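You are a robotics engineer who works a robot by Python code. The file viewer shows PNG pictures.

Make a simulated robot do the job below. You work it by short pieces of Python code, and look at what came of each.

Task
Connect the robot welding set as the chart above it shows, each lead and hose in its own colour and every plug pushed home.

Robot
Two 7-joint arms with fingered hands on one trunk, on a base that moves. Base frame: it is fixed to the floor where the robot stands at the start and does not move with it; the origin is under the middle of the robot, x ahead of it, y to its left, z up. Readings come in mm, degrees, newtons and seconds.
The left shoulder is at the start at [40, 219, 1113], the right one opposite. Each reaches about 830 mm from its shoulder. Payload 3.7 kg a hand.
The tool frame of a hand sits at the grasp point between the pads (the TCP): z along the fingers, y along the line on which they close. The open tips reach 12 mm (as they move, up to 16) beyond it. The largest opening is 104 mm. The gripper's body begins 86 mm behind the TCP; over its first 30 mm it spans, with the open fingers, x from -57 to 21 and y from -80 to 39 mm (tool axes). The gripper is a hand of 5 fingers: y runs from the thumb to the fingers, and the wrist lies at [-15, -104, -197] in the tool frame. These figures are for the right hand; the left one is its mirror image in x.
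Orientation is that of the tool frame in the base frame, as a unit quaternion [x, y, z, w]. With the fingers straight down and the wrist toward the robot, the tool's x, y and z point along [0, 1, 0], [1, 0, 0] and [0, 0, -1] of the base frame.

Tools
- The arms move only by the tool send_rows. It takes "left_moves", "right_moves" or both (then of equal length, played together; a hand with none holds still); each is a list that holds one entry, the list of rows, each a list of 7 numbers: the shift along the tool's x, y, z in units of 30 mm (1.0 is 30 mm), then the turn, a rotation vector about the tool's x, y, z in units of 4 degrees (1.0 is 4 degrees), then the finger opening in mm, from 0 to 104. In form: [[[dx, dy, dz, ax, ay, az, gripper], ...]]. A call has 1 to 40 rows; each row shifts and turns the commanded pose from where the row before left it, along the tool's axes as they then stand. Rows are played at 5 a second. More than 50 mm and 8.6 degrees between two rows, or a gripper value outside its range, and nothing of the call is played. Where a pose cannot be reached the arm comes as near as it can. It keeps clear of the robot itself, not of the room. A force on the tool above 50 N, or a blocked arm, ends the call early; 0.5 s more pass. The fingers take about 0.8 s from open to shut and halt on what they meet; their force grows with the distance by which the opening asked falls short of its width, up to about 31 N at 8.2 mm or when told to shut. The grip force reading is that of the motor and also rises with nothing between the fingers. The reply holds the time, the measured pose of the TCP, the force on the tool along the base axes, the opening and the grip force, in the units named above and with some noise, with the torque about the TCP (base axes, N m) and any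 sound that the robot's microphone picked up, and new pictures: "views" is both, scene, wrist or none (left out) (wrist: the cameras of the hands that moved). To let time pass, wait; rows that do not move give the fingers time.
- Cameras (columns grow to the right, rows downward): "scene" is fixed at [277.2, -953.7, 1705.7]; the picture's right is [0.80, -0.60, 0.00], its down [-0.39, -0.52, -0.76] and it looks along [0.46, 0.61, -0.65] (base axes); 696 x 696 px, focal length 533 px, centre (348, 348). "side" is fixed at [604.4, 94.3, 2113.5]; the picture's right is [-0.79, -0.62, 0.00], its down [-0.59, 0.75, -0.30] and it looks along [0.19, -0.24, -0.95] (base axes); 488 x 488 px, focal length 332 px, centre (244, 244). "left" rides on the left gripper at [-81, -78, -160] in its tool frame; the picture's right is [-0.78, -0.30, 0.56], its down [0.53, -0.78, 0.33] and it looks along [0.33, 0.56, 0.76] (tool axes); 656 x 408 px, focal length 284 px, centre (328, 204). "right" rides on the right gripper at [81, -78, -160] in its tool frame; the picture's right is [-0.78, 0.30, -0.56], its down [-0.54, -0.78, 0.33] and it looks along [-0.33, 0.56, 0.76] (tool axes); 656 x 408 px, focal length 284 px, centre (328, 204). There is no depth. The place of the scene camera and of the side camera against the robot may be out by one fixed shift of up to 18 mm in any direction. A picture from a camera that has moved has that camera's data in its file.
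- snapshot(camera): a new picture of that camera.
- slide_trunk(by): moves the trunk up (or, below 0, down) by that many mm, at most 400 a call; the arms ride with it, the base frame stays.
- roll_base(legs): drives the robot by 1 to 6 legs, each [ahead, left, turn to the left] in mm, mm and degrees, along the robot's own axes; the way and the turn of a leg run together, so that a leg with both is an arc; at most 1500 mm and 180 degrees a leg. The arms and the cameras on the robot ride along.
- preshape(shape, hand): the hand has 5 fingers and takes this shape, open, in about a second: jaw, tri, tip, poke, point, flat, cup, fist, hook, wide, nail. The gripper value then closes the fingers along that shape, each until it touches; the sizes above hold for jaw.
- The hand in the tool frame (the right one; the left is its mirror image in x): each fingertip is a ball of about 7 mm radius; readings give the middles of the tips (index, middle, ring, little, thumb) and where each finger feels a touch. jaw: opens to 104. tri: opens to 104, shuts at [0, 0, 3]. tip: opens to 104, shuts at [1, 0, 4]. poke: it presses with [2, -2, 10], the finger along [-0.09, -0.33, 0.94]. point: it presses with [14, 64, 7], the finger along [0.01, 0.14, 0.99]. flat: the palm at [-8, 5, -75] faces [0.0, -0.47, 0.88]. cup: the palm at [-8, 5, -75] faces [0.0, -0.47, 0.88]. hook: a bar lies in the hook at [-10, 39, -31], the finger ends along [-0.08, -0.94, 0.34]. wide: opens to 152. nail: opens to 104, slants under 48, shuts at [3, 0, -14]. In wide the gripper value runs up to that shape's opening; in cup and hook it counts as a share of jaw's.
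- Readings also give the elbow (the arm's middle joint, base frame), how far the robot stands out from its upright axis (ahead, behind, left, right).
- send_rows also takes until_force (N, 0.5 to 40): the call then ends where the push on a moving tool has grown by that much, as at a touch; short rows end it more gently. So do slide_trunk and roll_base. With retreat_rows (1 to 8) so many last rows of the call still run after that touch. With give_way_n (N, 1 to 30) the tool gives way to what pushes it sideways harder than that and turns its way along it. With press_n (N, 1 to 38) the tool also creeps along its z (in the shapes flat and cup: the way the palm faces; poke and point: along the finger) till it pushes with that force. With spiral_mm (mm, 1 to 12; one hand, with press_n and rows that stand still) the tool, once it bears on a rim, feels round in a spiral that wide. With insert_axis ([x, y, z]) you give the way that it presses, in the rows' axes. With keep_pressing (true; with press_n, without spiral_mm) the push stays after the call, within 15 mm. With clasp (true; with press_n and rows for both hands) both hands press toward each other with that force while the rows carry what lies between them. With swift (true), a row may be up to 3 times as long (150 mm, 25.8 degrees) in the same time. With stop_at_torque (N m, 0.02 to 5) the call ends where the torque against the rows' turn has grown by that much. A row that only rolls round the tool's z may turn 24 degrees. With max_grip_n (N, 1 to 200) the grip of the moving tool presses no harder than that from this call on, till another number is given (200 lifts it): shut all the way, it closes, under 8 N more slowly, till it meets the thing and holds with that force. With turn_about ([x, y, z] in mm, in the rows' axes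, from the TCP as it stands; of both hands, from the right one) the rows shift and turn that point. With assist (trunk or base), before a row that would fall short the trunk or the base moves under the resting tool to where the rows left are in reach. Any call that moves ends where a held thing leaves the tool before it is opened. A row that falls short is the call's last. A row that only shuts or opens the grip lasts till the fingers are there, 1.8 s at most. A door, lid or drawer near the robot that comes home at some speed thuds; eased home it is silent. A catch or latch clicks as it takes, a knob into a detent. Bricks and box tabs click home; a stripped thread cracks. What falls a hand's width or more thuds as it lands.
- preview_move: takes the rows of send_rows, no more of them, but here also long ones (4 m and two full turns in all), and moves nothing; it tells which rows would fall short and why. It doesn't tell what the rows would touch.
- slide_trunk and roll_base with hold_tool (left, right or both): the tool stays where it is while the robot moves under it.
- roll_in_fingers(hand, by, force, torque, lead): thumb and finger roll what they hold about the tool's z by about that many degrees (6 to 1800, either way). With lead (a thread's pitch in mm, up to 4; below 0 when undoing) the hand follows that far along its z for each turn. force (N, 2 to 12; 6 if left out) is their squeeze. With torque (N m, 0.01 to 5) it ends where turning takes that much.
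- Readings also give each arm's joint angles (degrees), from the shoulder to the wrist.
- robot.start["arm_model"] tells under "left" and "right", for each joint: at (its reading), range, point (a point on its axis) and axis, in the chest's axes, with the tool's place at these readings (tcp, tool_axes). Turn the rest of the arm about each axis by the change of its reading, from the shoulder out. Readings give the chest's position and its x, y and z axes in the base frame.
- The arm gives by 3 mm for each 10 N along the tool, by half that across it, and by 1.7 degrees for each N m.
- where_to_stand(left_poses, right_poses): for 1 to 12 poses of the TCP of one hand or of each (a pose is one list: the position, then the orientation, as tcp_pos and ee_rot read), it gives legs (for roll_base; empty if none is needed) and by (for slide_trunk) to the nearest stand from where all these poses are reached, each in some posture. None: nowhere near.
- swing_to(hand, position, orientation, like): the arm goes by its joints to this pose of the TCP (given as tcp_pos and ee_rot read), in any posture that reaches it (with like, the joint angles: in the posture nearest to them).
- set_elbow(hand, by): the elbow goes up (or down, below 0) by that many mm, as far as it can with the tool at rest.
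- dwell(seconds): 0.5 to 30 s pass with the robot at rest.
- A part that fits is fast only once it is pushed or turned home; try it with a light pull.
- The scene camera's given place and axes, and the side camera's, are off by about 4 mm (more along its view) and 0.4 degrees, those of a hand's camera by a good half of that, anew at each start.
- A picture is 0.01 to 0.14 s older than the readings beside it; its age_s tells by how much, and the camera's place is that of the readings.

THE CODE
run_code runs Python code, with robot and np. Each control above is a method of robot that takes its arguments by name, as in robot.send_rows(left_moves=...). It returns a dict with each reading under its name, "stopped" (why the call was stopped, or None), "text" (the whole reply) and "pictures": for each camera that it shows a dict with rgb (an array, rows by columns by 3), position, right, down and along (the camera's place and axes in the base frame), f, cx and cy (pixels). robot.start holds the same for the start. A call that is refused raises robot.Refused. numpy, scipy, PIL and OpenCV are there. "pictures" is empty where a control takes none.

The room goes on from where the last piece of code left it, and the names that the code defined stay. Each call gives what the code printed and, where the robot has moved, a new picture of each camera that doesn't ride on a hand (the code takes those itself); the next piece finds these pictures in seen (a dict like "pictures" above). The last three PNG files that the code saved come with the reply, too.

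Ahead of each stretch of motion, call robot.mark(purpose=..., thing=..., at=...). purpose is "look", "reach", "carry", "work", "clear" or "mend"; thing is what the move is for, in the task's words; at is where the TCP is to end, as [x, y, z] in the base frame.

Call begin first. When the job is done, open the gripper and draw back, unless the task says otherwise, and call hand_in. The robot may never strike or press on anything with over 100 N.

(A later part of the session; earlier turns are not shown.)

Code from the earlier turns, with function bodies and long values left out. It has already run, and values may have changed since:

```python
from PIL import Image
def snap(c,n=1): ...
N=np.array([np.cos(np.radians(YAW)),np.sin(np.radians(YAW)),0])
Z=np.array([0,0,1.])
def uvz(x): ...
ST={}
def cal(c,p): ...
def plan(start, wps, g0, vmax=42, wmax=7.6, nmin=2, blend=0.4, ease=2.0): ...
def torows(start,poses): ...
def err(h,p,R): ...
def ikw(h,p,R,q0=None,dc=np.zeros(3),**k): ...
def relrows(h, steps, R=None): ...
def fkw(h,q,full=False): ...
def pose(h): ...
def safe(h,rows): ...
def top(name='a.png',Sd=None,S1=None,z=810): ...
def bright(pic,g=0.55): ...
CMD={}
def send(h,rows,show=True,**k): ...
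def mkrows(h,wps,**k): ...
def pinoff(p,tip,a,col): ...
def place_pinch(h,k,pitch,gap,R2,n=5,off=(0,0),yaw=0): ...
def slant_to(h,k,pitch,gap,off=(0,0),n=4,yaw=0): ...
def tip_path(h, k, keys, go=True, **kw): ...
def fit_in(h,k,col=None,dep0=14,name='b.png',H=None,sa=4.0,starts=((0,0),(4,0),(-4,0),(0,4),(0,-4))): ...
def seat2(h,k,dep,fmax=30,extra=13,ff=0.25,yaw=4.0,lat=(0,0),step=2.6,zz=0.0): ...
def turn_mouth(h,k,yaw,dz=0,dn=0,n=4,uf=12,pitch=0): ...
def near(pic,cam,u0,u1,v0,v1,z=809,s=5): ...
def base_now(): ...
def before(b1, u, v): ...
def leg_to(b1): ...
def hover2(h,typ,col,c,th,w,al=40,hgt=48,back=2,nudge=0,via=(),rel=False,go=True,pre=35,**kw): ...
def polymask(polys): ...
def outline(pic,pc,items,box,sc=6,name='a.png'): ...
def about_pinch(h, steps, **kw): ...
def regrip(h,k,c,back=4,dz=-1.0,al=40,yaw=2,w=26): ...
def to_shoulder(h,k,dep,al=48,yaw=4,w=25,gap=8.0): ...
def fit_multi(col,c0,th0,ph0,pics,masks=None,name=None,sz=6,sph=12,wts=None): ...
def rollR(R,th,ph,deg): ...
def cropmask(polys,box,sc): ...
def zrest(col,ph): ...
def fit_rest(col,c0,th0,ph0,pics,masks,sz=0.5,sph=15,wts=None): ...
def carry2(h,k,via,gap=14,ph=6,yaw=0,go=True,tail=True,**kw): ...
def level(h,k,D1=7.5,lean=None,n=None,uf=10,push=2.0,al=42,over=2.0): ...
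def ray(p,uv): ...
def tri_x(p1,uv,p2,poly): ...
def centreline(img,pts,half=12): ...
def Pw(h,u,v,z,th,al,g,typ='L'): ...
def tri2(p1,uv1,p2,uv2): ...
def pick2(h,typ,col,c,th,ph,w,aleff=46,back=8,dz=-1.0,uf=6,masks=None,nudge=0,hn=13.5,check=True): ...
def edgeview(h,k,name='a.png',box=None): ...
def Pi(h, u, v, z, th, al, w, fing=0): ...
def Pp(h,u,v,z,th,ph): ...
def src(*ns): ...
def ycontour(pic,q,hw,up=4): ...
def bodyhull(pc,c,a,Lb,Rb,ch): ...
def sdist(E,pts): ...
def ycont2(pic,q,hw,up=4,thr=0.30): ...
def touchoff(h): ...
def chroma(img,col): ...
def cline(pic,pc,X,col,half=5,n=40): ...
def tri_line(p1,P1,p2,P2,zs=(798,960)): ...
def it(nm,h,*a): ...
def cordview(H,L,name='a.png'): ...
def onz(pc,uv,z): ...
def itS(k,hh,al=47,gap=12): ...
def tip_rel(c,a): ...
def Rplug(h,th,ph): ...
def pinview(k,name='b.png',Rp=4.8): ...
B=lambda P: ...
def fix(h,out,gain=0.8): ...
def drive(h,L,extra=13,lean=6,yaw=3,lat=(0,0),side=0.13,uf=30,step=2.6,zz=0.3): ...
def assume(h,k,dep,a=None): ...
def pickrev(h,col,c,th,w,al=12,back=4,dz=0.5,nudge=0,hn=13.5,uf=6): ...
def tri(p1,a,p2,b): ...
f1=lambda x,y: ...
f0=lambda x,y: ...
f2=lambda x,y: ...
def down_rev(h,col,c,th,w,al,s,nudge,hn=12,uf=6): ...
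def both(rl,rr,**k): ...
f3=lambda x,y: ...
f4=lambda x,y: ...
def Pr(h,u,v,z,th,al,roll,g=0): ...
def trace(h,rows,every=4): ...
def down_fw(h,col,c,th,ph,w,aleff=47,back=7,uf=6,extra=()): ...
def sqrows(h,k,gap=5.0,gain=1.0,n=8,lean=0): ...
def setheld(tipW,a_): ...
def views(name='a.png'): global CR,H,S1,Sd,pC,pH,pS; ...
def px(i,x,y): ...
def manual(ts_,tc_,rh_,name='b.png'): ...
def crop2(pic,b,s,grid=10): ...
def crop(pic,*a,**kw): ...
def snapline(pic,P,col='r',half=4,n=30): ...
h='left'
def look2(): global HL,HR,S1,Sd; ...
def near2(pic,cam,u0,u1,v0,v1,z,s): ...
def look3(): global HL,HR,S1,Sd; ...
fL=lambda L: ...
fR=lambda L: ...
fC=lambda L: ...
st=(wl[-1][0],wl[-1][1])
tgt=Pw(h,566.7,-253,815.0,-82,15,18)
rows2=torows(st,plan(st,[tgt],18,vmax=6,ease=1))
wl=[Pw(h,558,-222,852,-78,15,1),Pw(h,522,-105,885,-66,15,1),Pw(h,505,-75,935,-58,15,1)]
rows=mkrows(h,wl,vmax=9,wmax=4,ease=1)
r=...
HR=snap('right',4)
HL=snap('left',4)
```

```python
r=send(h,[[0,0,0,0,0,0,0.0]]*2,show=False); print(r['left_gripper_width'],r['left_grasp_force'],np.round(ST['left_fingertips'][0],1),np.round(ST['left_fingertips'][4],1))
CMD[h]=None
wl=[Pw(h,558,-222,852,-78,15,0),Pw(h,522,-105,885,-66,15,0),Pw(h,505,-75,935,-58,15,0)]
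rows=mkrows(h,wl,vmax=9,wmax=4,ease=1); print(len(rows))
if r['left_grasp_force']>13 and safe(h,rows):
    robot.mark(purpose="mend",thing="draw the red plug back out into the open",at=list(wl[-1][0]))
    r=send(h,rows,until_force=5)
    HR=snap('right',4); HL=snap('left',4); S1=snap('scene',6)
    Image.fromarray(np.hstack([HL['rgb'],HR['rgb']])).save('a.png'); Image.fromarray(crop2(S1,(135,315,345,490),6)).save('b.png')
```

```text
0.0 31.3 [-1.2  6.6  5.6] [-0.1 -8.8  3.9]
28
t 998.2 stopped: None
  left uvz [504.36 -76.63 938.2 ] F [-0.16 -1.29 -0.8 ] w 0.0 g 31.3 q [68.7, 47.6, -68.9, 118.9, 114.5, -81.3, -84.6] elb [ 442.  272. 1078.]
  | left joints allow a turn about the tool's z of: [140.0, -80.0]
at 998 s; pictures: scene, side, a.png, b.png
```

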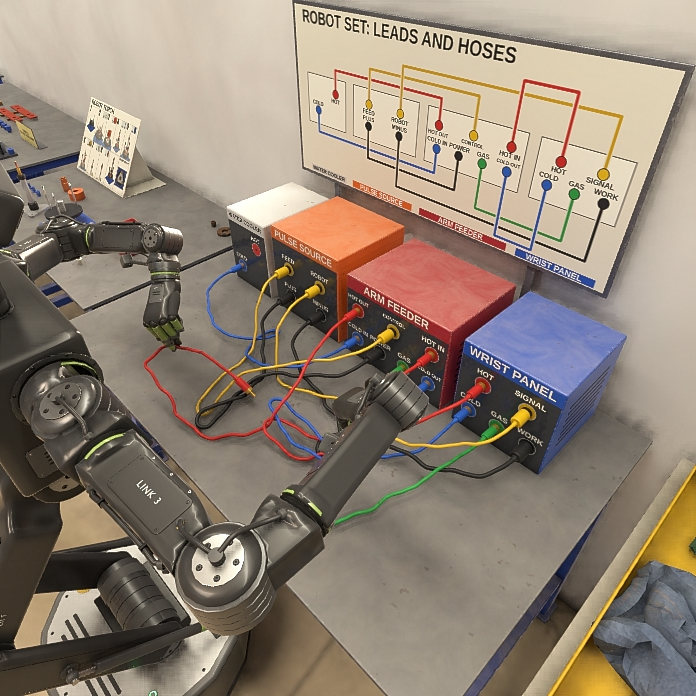

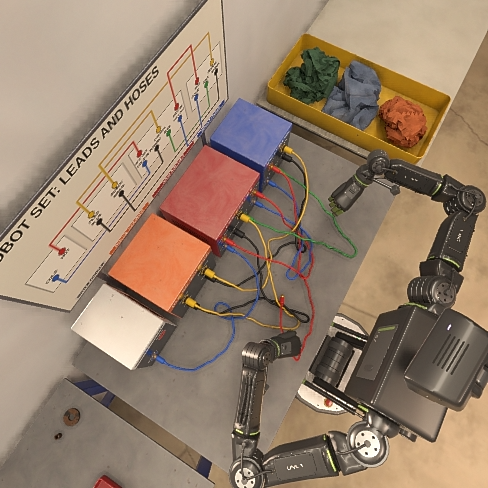

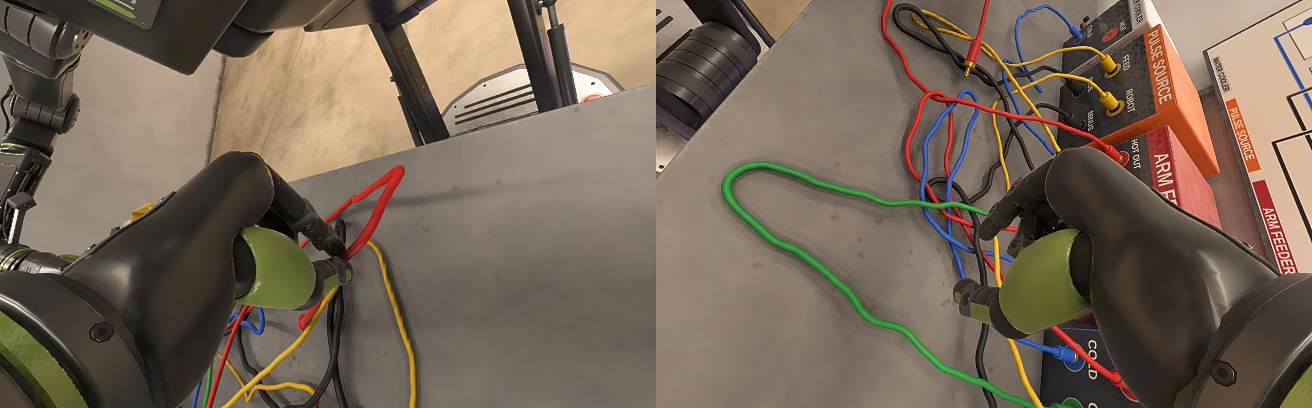

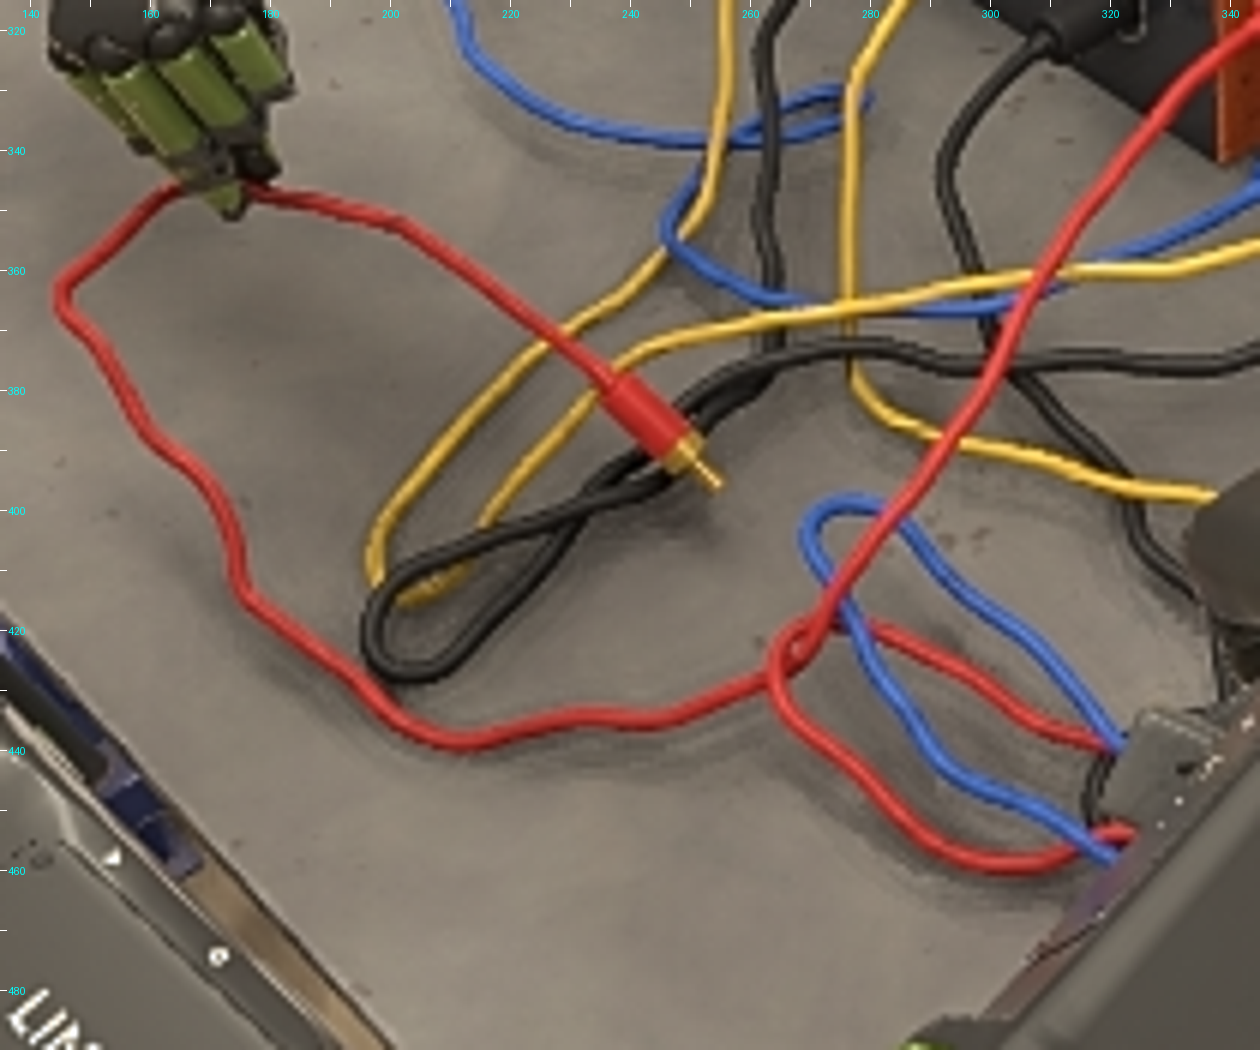

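```python
CMD[h]=None
wl=[Pw(h,505,-45,985,-25,12,0),Pw(h,545,20,985,25,10,0),Pw(h,580,70,965,55,10,0)]
rows=mkrows(h,wl,vmax=16,wmax=6,ease=1.5); print(len(rows)); trace(h,rows,3); print(safe(h,rows))
q=np.array([70,70,-60,120,60,-50,20.])
for P_ in [(580,70,965,55,10),(600,140,955,60,10),(500,10,900,40,5),(470,-20,825,30,0),(600,100,820,40,48),(600,60,820,25,48)]:
    p_,R_,_=Pw('left',*P_,0); q,e=ikw('left',p_,R_,q0=q,it=60); print(P_,q.round(),round(e,1),uvz(fkw('left',q)[2][3]).round(),'cam',uvz(p_+R_@np.array([-81,-78,-160])).round())
```

```text
21
    2 [504. -63. 958.] [ 70.  53. -67. 123. 114. -76. -72.] e0 [ 427.  292. 1093.]
    5 [506. -47. 981.] [ 73.  60. -65. 129. 111. -71. -56.] e0 [ 401.  315. 1111.]
    8 [517. -26. 988.] [ 74.  66. -65. 132. 106. -66. -41.] e0 [ 372.  333. 1123.]
    11 [531.  -4. 988.] [ 74.  71. -65. 135.  98. -62. -24.] e0 [ 347.  345. 1131.]
    14 [546.  20. 986.] [ 74.  75. -66. 137.  87. -61.  -6.] e0 [ 329.  352. 1136.]
    17 [565.  47. 977.] [ 73.  77. -67. 138.  75. -63.  12.] e0 [ 319.  355. 1137.]
    20 [580.  70. 968.] [ 72.  77. -68. 137.  66. -66.  25.] e0 [ 319.  355. 1135.]
True
(580, 70, 965, 55, 10) [ 68.  76. -64. 137.  66. -67.  25.] 0.0 [ 319.  354. 1130.] cam [ 455.   26. 1111.]
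(600, 140, 955, 60, 10) [ 66.  85. -65. 130.  70. -59.  16.] 0.0 [ 276.  364. 1144.] cam [ 479.   86. 1101.]
(500, 10, 900, 40, 5) [ 67.  76. -80. 142.  65. -53.  18.] 17.9 [ 318.  354. 1122.] cam [ 378.    9. 1055.]
(470, -20, 825, 30, 0) [ 55.  72. -88. 141.  48. -44.  17.] 0.0 [ 328.  345. 1088.] cam [361.   7. 988.]
(600, 100, 820, 40, 48) [ 44.  71. -88. 134. -13. -59.  31.] 0.0 [ 317.  343. 1067.] cam [416.  47. 869.]
(600, 60, 820, 25, 48) [ 46.  71. -90. 133. -13. -45.  23.] 0.0 [ 317.  344. 1072.] cam [409.  56. 869.]
at 998 s; pictures: scene, side
```

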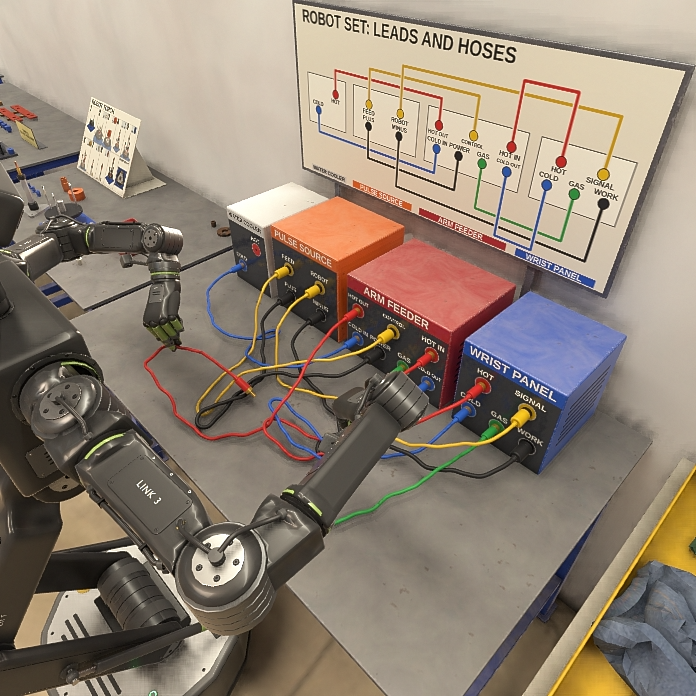

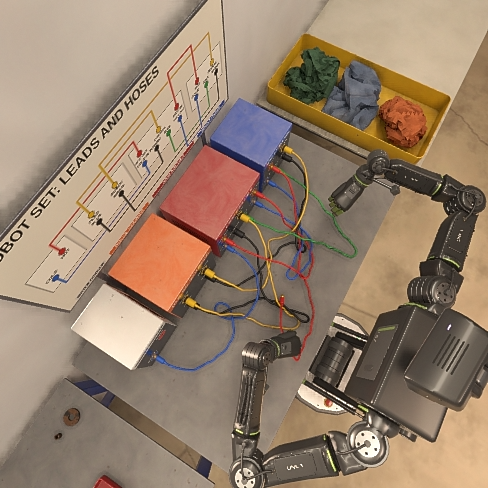

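```python
CMD[h]=None
wl=[Pw(h,498,-55,1010,-35,8,0),Pw(h,520,0,1015,15,4,0),Pw(h,570,65,970,52,8,0)]
rows=mkrows(h,wl,vmax=18,wmax=6,ease=1.5); print(len(rows)); trace(h,rows,5)
if safe(h,rows):
    robot.mark(purpose="carry",thing="red hose's free end to the open left part of the bench",at=list(wl[-1][0]))
    r=send(h,rows)
    HL=snap('left',4); Image.fromarray(HL['rgb']).save('b.png'); Sd,S1=top('a.png')
```

```text
21
    4 [ 499.  -55. 1004.] [ 77.  54. -65. 124. 118. -79. -58.] e0 [ 430.  295. 1119.]
    9 [ 510.  -25. 1016.] [ 79.  65. -65. 130. 112. -70. -35.] e0 [ 382.  329. 1135.]
    14 [ 530.   12. 1009.] [ 80.  74. -66. 135.  98. -65.  -9.] e0 [ 336.  350. 1144.]
    19 [568.  61. 975.] [ 76.  78. -71. 137.  73. -63.  20.] e0 [ 311.  357. 1142.]
    20 [570.  65. 973.] [ 76.  78. -71. 137.  71. -64.  22.] e0 [ 311.  357. 1142.]
t 1002.6 stopped: None
  left uvz [568.32  65.01 974.2 ] F [-0.49 -1.45 -1.  ] w 0.0 g 30.9 q [73.9, 78.6, -69.2, 137.3, 71.5, -63.8, 21.3] elb [ 308.  356. 1141.]
  | left joints allow a turn about the tool's z of: [210.0, -20.0]
at 1003 s; pictures: scene, side, b.png, a.png
```

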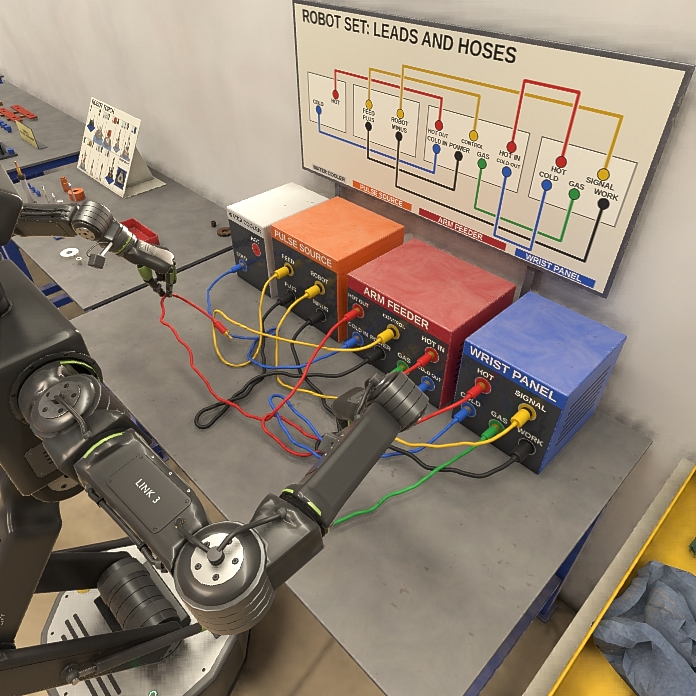

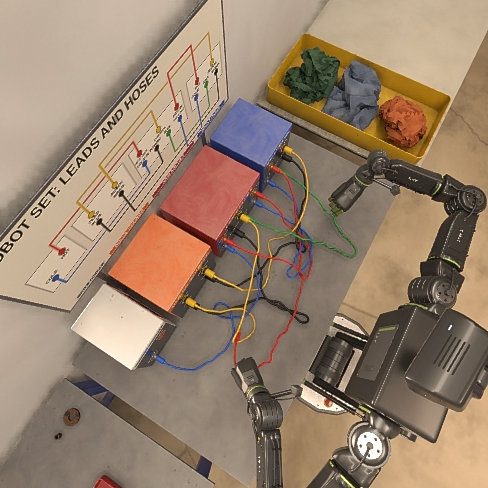

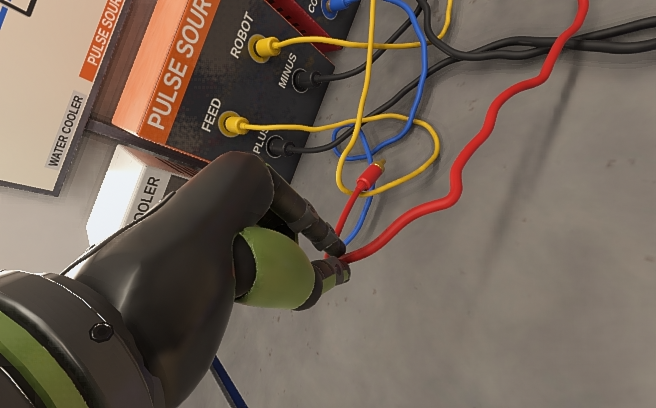

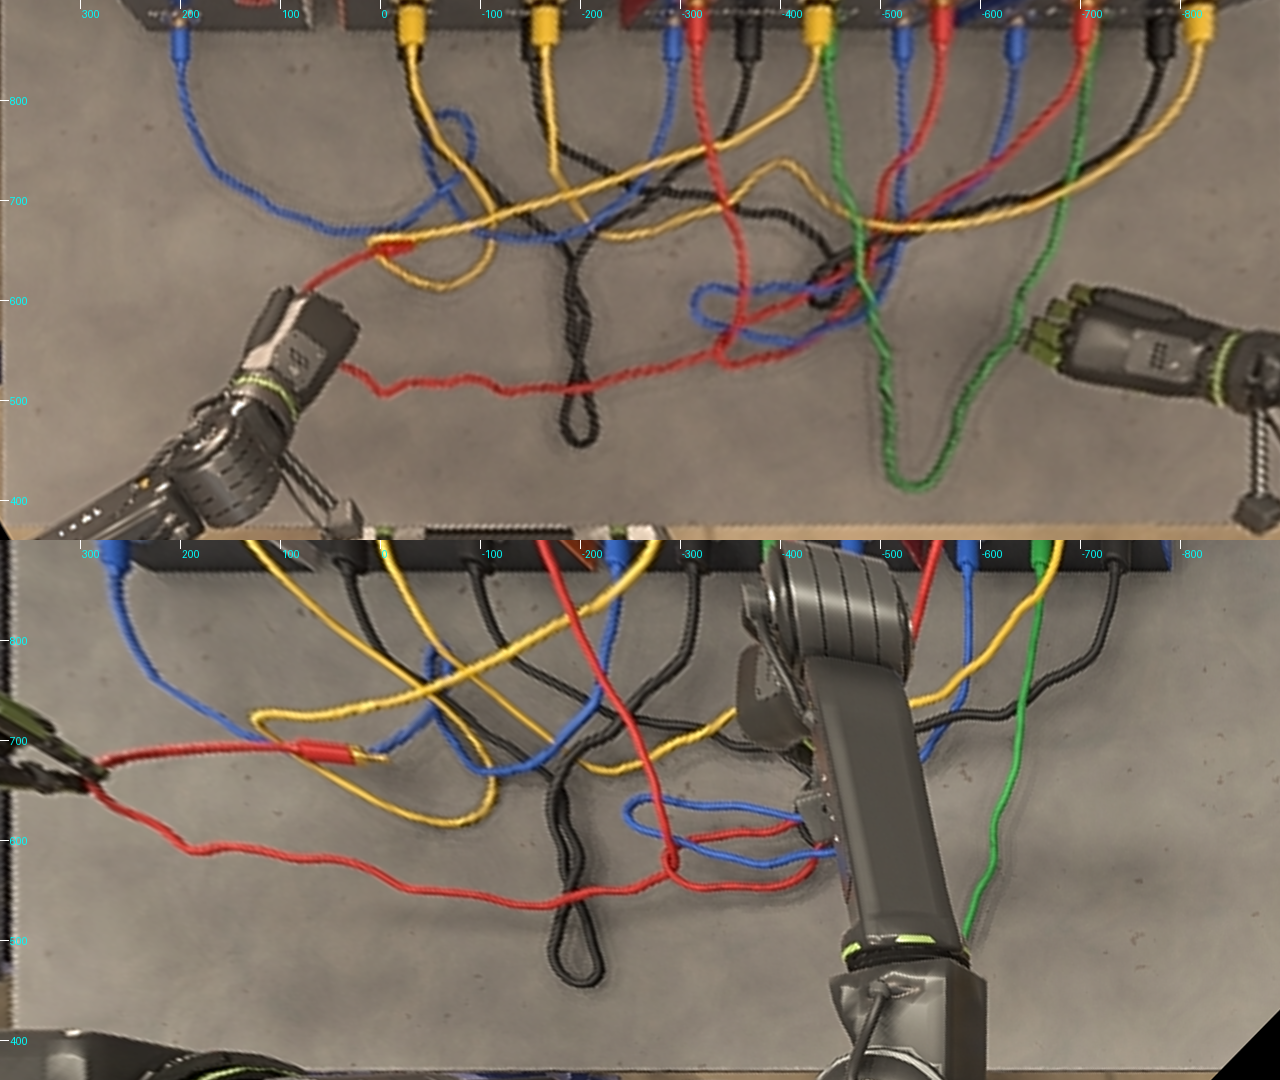

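```python
HL=snap('left',8); S1=snap('scene',10); Sd=snap('side',10)
Image.fromarray(np.hstack([crop2(bright(HL),(310,110,450,270),5),crop2(S1,(155,280,275,380),8)[:, :840]])).save('a.png')
Image.fromarray(crop2(Sd,(215,305,275,375),12)).save('b.png')
```

```text
at 1003 s; pictures: a.png, b.png
```

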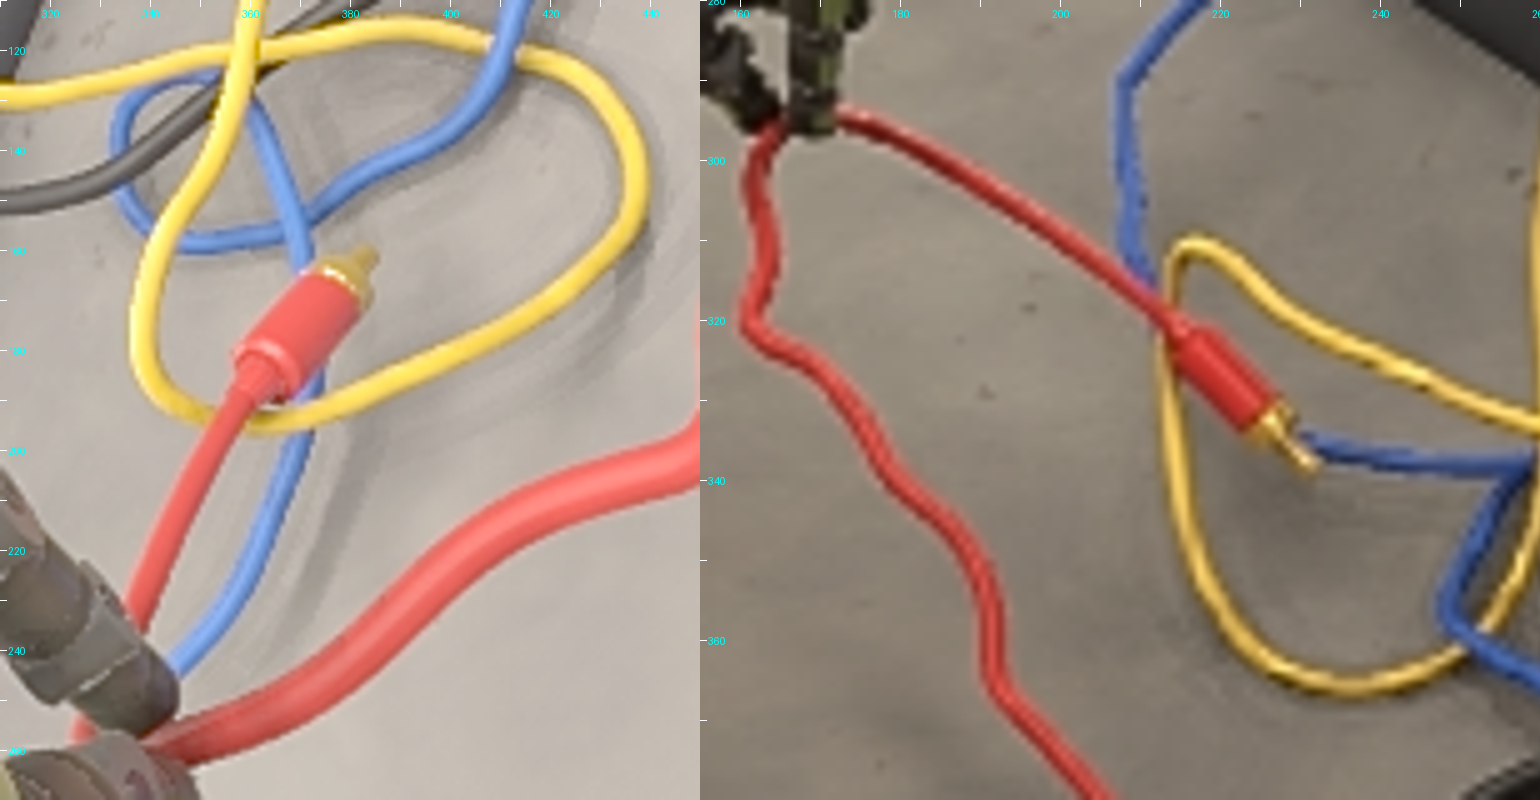

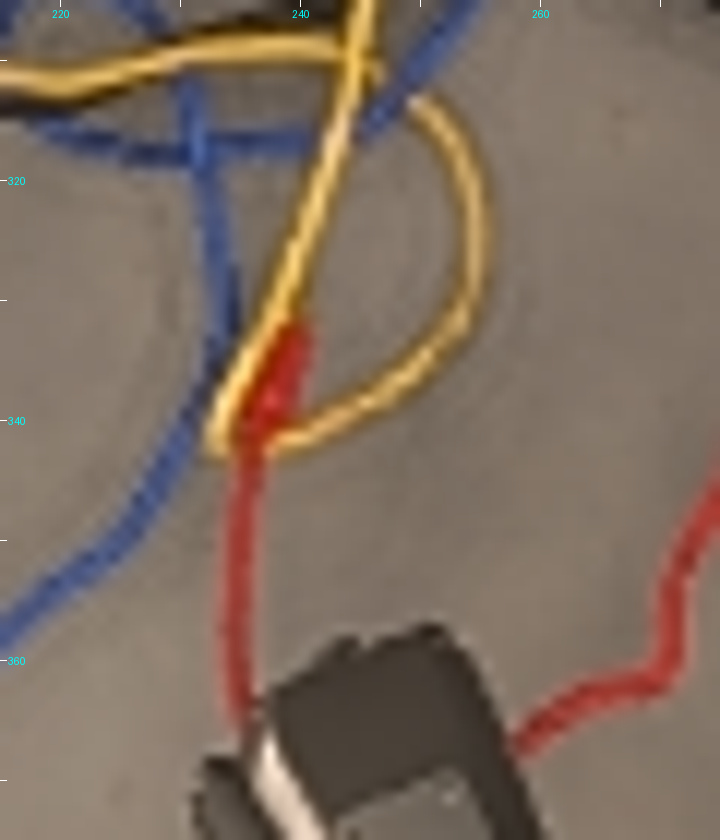

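```python
CMD[h]=None
wl=[Pw(h,545,25,1000,10,6,0),Pw(h,530,0,1035,-28,6,0)]
rows=mkrows(h,wl,vmax=14,wmax=6,ease=1.5); print(len(rows)); trace(h,rows,5)
def look4():
    global HL,Sd,S1
    HL=snap('left',1); HL=snap('left',4); S1=snap('scene',6); Sd=snap('side',6)
    Image.fromarray(np.hstack([HL['rgb'],crop2(S1,(150,270,320,406),3)])).save('a.png'); Image.fromarray(near2(Sd,'side',400,860,-460,220,850,1.8)).save('b.png')
if safe(h,rows):
    robot.mark(purpose="mend",thing="free the red plug from the yellow lead",at=list(wl[-1][0]))
    r=send(h,rows); look4()
```

```text
15
    4 [555.  40. 991.] [ 76.  77. -67. 132.  93. -62. -10.] e0 [ 320.  355. 1143.]
    9 [ 540.   16. 1015.] [ 78.  69. -65. 124. 113. -72. -41.] e0 [ 359.  341. 1139.]
    14 [ 530.   -0. 1038.] [ 81.  59. -63. 116. 124. -85. -59.] e0 [ 406.  314. 1138.]
t 1006.2 stopped: None
  left uvz [ 529.33   -1.08 1038.6 ] F [ 0.02 -1.41 -1.2 ] w 0.0 g 30.8 q [82.5, 60.3, -64.7, 116.9, 124.5, -84.5, -59.9] elb [ 403.  316. 1140.]
  | left joints allow a turn about the tool's z of: [140.0, -70.0]
at 1006 s; pictures: scene, side, a.png, b.png
```

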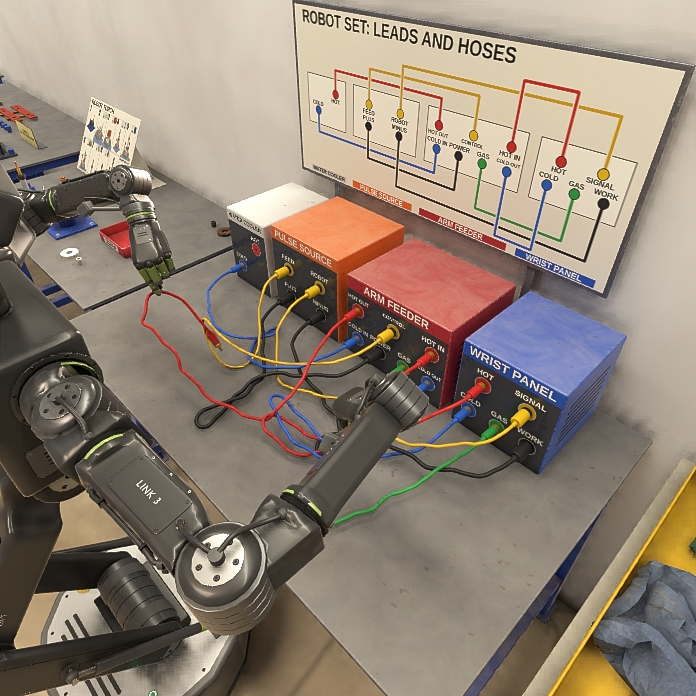

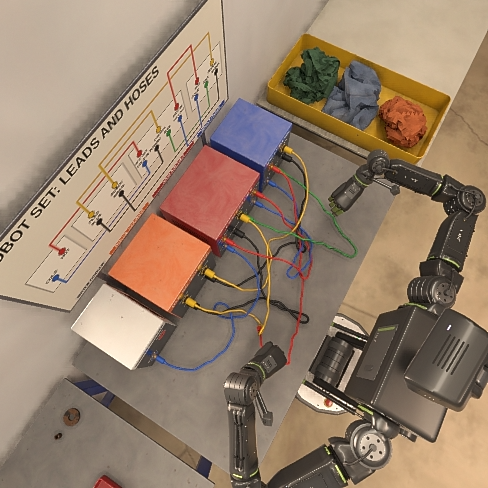

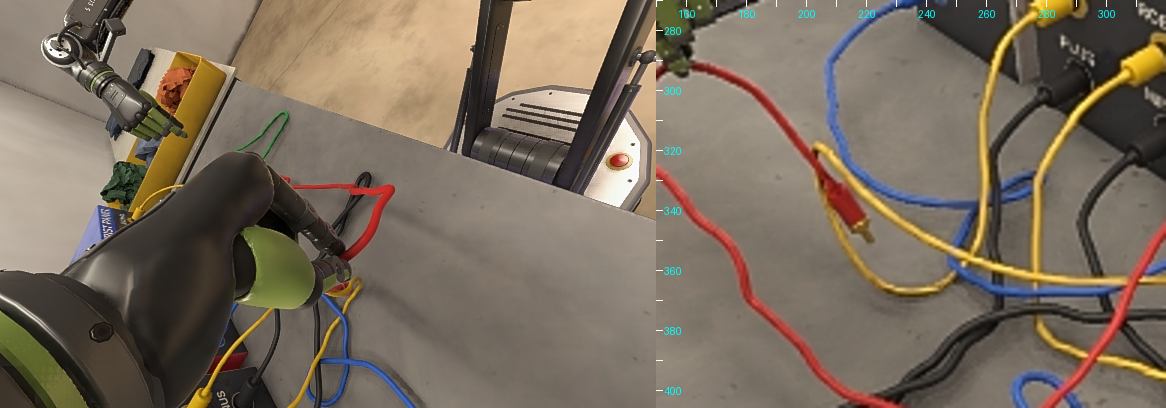

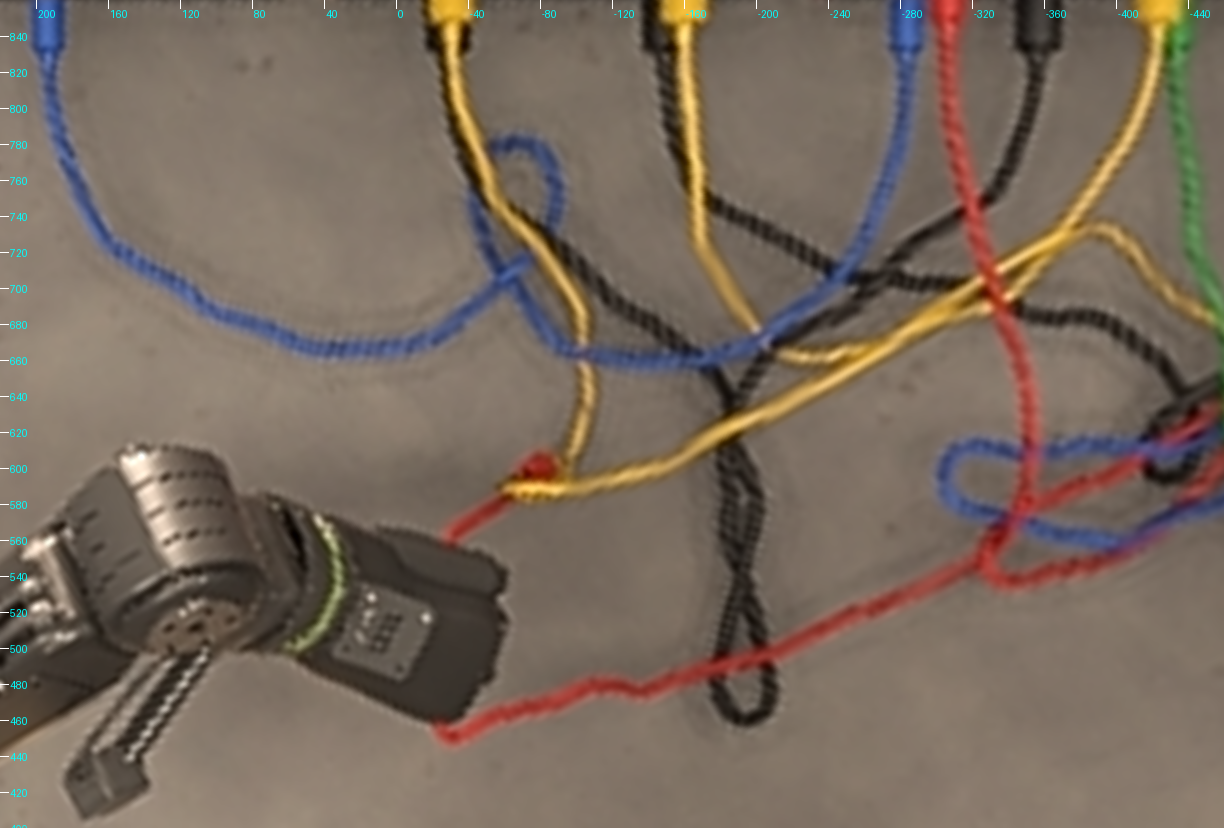

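```python
CMD[h]=None
wl=[Pw(h,532,25,1085,10,8,0),Pw(h,545,60,1120,40,12,0)]
rows=mkrows(h,wl,vmax=7,wmax=4,ease=1); print(len(rows)); trace(h,rows,6)
if safe(h,rows):
    robot.mark(purpose="mend",thing="free the red plug from the yellow lead",at=list(wl[-1][0]))
    r=send(h,rows,until_force=3.5); look4()
```

```text
19
    5 [ 531.   13. 1065.] [ 87.  67. -63. 122. 120. -78. -41.] e0 [ 370.  336. 1156.]
    11 [ 535.   31. 1094.] [ 93.  72. -62. 128. 112. -76. -18.] e0 [ 341.  348. 1170.]
    17 [ 544.   57. 1121.] [ 99.  74. -61. 131. 102. -81.   6.] e0 [ 331.  350. 1182.]
    18 [ 545.   59. 1123.] [100.  74. -61. 131. 101. -82.   8.] e0 [ 332.  350. 1183.]
t 1011.1 stopped: None
  left uvz [ 543.48   58.4  1122.3 ] F [ 0.38 -1.76 -2.  ] w 0.0 g 31.3 q [97.4, 73.7, -58.1, 131.6, 100.6, -82.6, 8.5] elb [ 331.  349. 1181.]
  | left joints allow a turn about the tool's z of: [190.0, -170.0]
at 1012 s; pictures: scene, side, a.png, b.png
```

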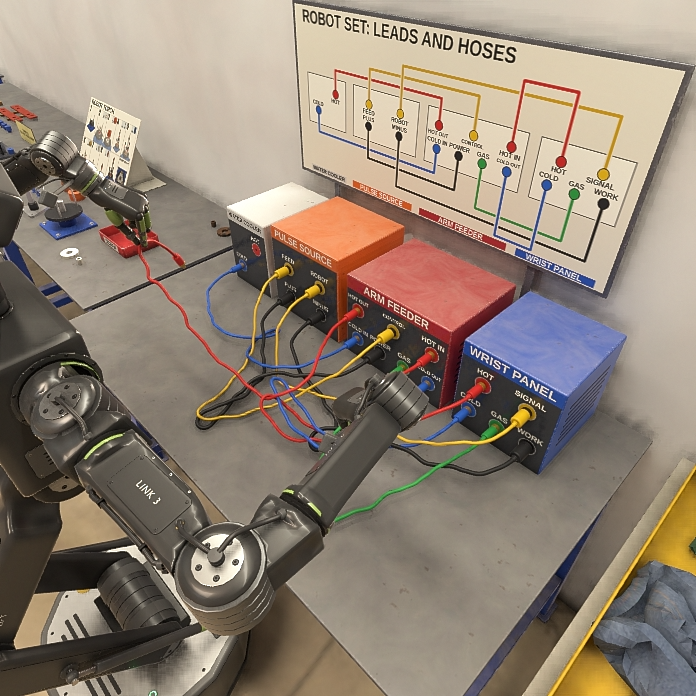

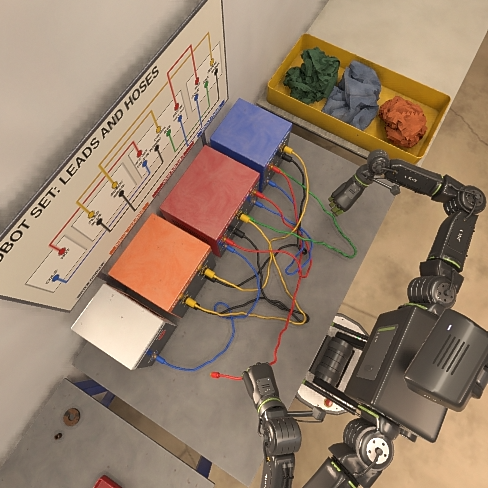

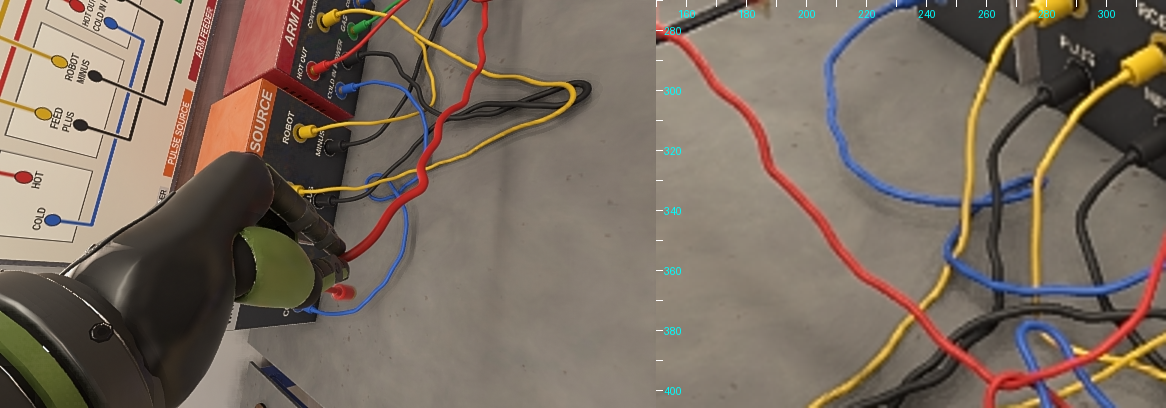

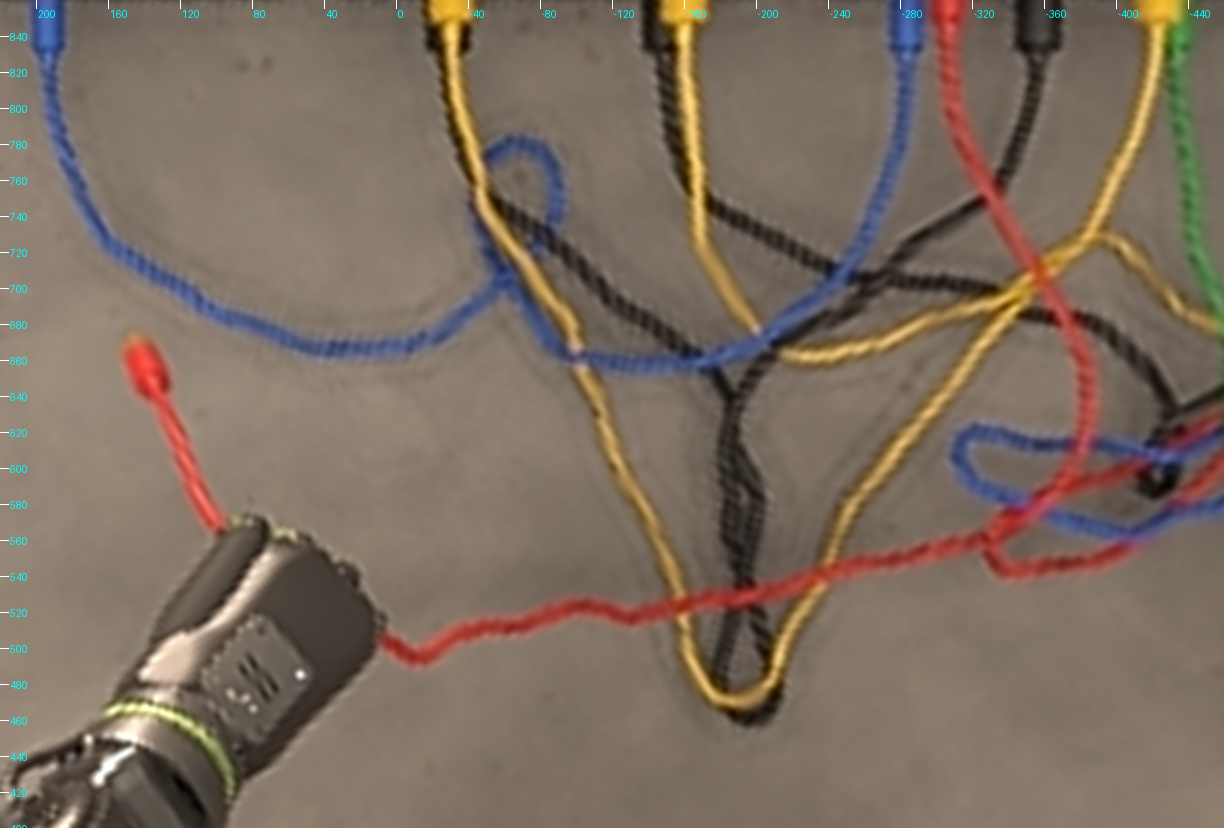

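```python
CMD[h]=None
for fin in [(465,-15,828,25,-8),(450,-20,828,20,-15),(450,10,828,25,-15)]:
    wl=[Pw(h,520,35,1000,32,2,0),Pw(h,485,0,900,27,-5,0),Pw(h,*fin,0)]
    rows=mkrows(h,wl,vmax=20,wmax=5,ease=2); print(fin,len(rows)); trace(h,rows,4); print(safe(h,rows))
S1=snap('scene',8); Sd=snap('side',8); pC,pS=cal('scene',S1),cal('side',Sd)
print(tri(pC,(179.5,259.5),pS,(215,375.5)))
```

```text
(465, -15, 828, 25, -8) 18
    3 [ 533.   47. 1067.] [ 89.  78. -62. 136.  99. -73.   5.] e0 [ 314.  356. 1164.]
    7 [516.  30. 993.] [ 79.  80. -69. 139.  95. -61.  -1.] e0 [ 300.  360. 1149.]
    11 [493.   7. 922.] [ 69.  79. -77. 140.  86. -51.  -2.] e0 [ 308.  357. 1130.]
    15 [471. -11. 849.] [ 59.  74. -85. 137.  75. -43.  -2.] e0 [ 321.  350. 1103.]
    17 [466. -15. 831.] [ 57.  73. -86. 135.  73. -41.  -3.] e0 [ 324.  348. 1095.]
True
(450, -20, 828, 20, -15) 18
    3 [ 533.   47. 1066.] [ 89.  78. -62. 136.  99. -73.   5.] e0 [ 314.  357. 1164.]
    7 [515.  30. 990.] [ 78.  80. -69. 139.  95. -60.  -1.] e0 [ 300.  360. 1148.]
    11 [491.   5. 918.] [ 68.  78. -77. 139.  86. -51.  -2.] e0 [ 308.  357. 1129.]
    15 [460. -15. 848.] [ 59.  73. -85. 134.  86. -44. -11.] e0 [ 326.  348. 1101.]
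    17 [451. -20. 831.] [ 57.  71. -86. 131.  88. -43. -15.] e0 [ 331.  344. 1092.]
True
(450, 10, 828, 25, -15) 18
    3 [ 533.   47. 1066.] [ 89.  78. -62. 136.  99. -73.   5.] e0 [ 314.  357. 1164.]
    7 [516.  30. 991.] [ 78.  80. -69. 139.  95. -61.  -1.] e0 [ 300.  360. 1148.]
    11 [491.   6. 919.] [ 69.  78. -77. 140.  86. -51.  -2.] e0 [ 307.  357. 1130.]
    15 [460.   8. 848.] [ 59.  78. -85. 134.  88. -42. -14.] e0 [ 302.  357. 1114.]
    17 [451.  10. 831.] [ 56.  78. -86. 132.  91. -40. -18.] e0 [ 301.  356. 1110.]
True
(array([ 648.5,  121.9, 1005.8]), 3.1)
at 1014 s; pictures: scene, side
```

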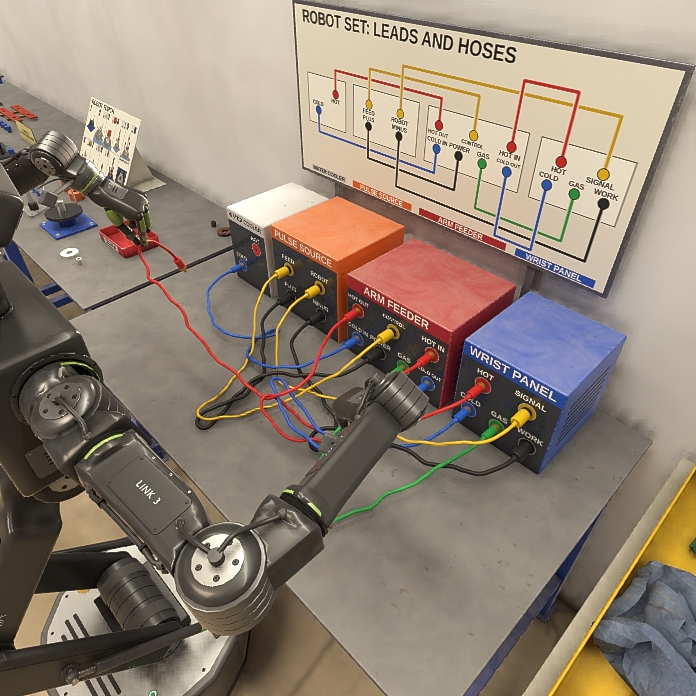

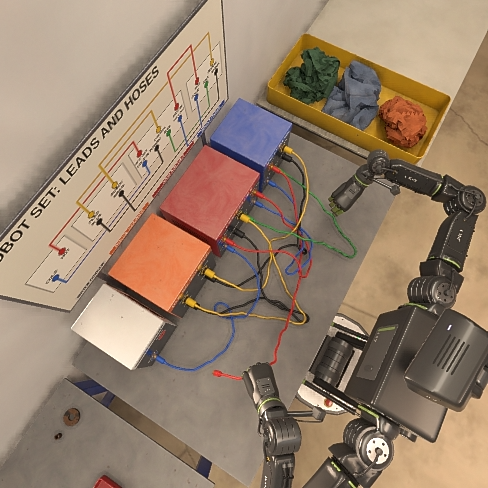

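```python
CMD[h]=None
wl=[Pw(h,533,38,995,33,8,0),Pw(h,503,10,905,29,0,0),Pw(h,462,-15,826,26,-8,0)]
rows=mkrows(h,wl,vmax=20,wmax=5,ease=2.5)+[[0,0,0,0,0,0,0.]]*2; print(len(rows))
if safe(h,rows):
    robot.mark(purpose="carry",thing="lay the red plug on the open bench",at=list(wl[-1][0]))
    r=send(h,rows); print(uvz(np.array(r['left_mean force'])),uvz(np.array(r['left_ft_torque'])))
    HL=snap('left',4); Image.fromarray(HL['rgb']).save('b.png'); Sd,S1=top('a.png')
```

```text
21
t 1018.3 stopped: None
  left uvz [462.43 -14.21 828.6 ] F [ 1.   -0.03 -0.2 ] w 0.0 g 30.9 q [58.4, 73.5, -89.1, 136.1, 70.6, -39.5, -0.7] elb [ 318.  350. 1100.]
  | left_mean force: [0.4, 0.64, 0.28]
  | right_mean force: [-0.22, 0.18, 0.13]
  | left joints allow a turn about the tool's z of: [210.0, -20.0]
[0.48 0.58 0.28] [ 0.    0.   -0.02]
at 1018 s; pictures: scene, side, b.png, a.png
```

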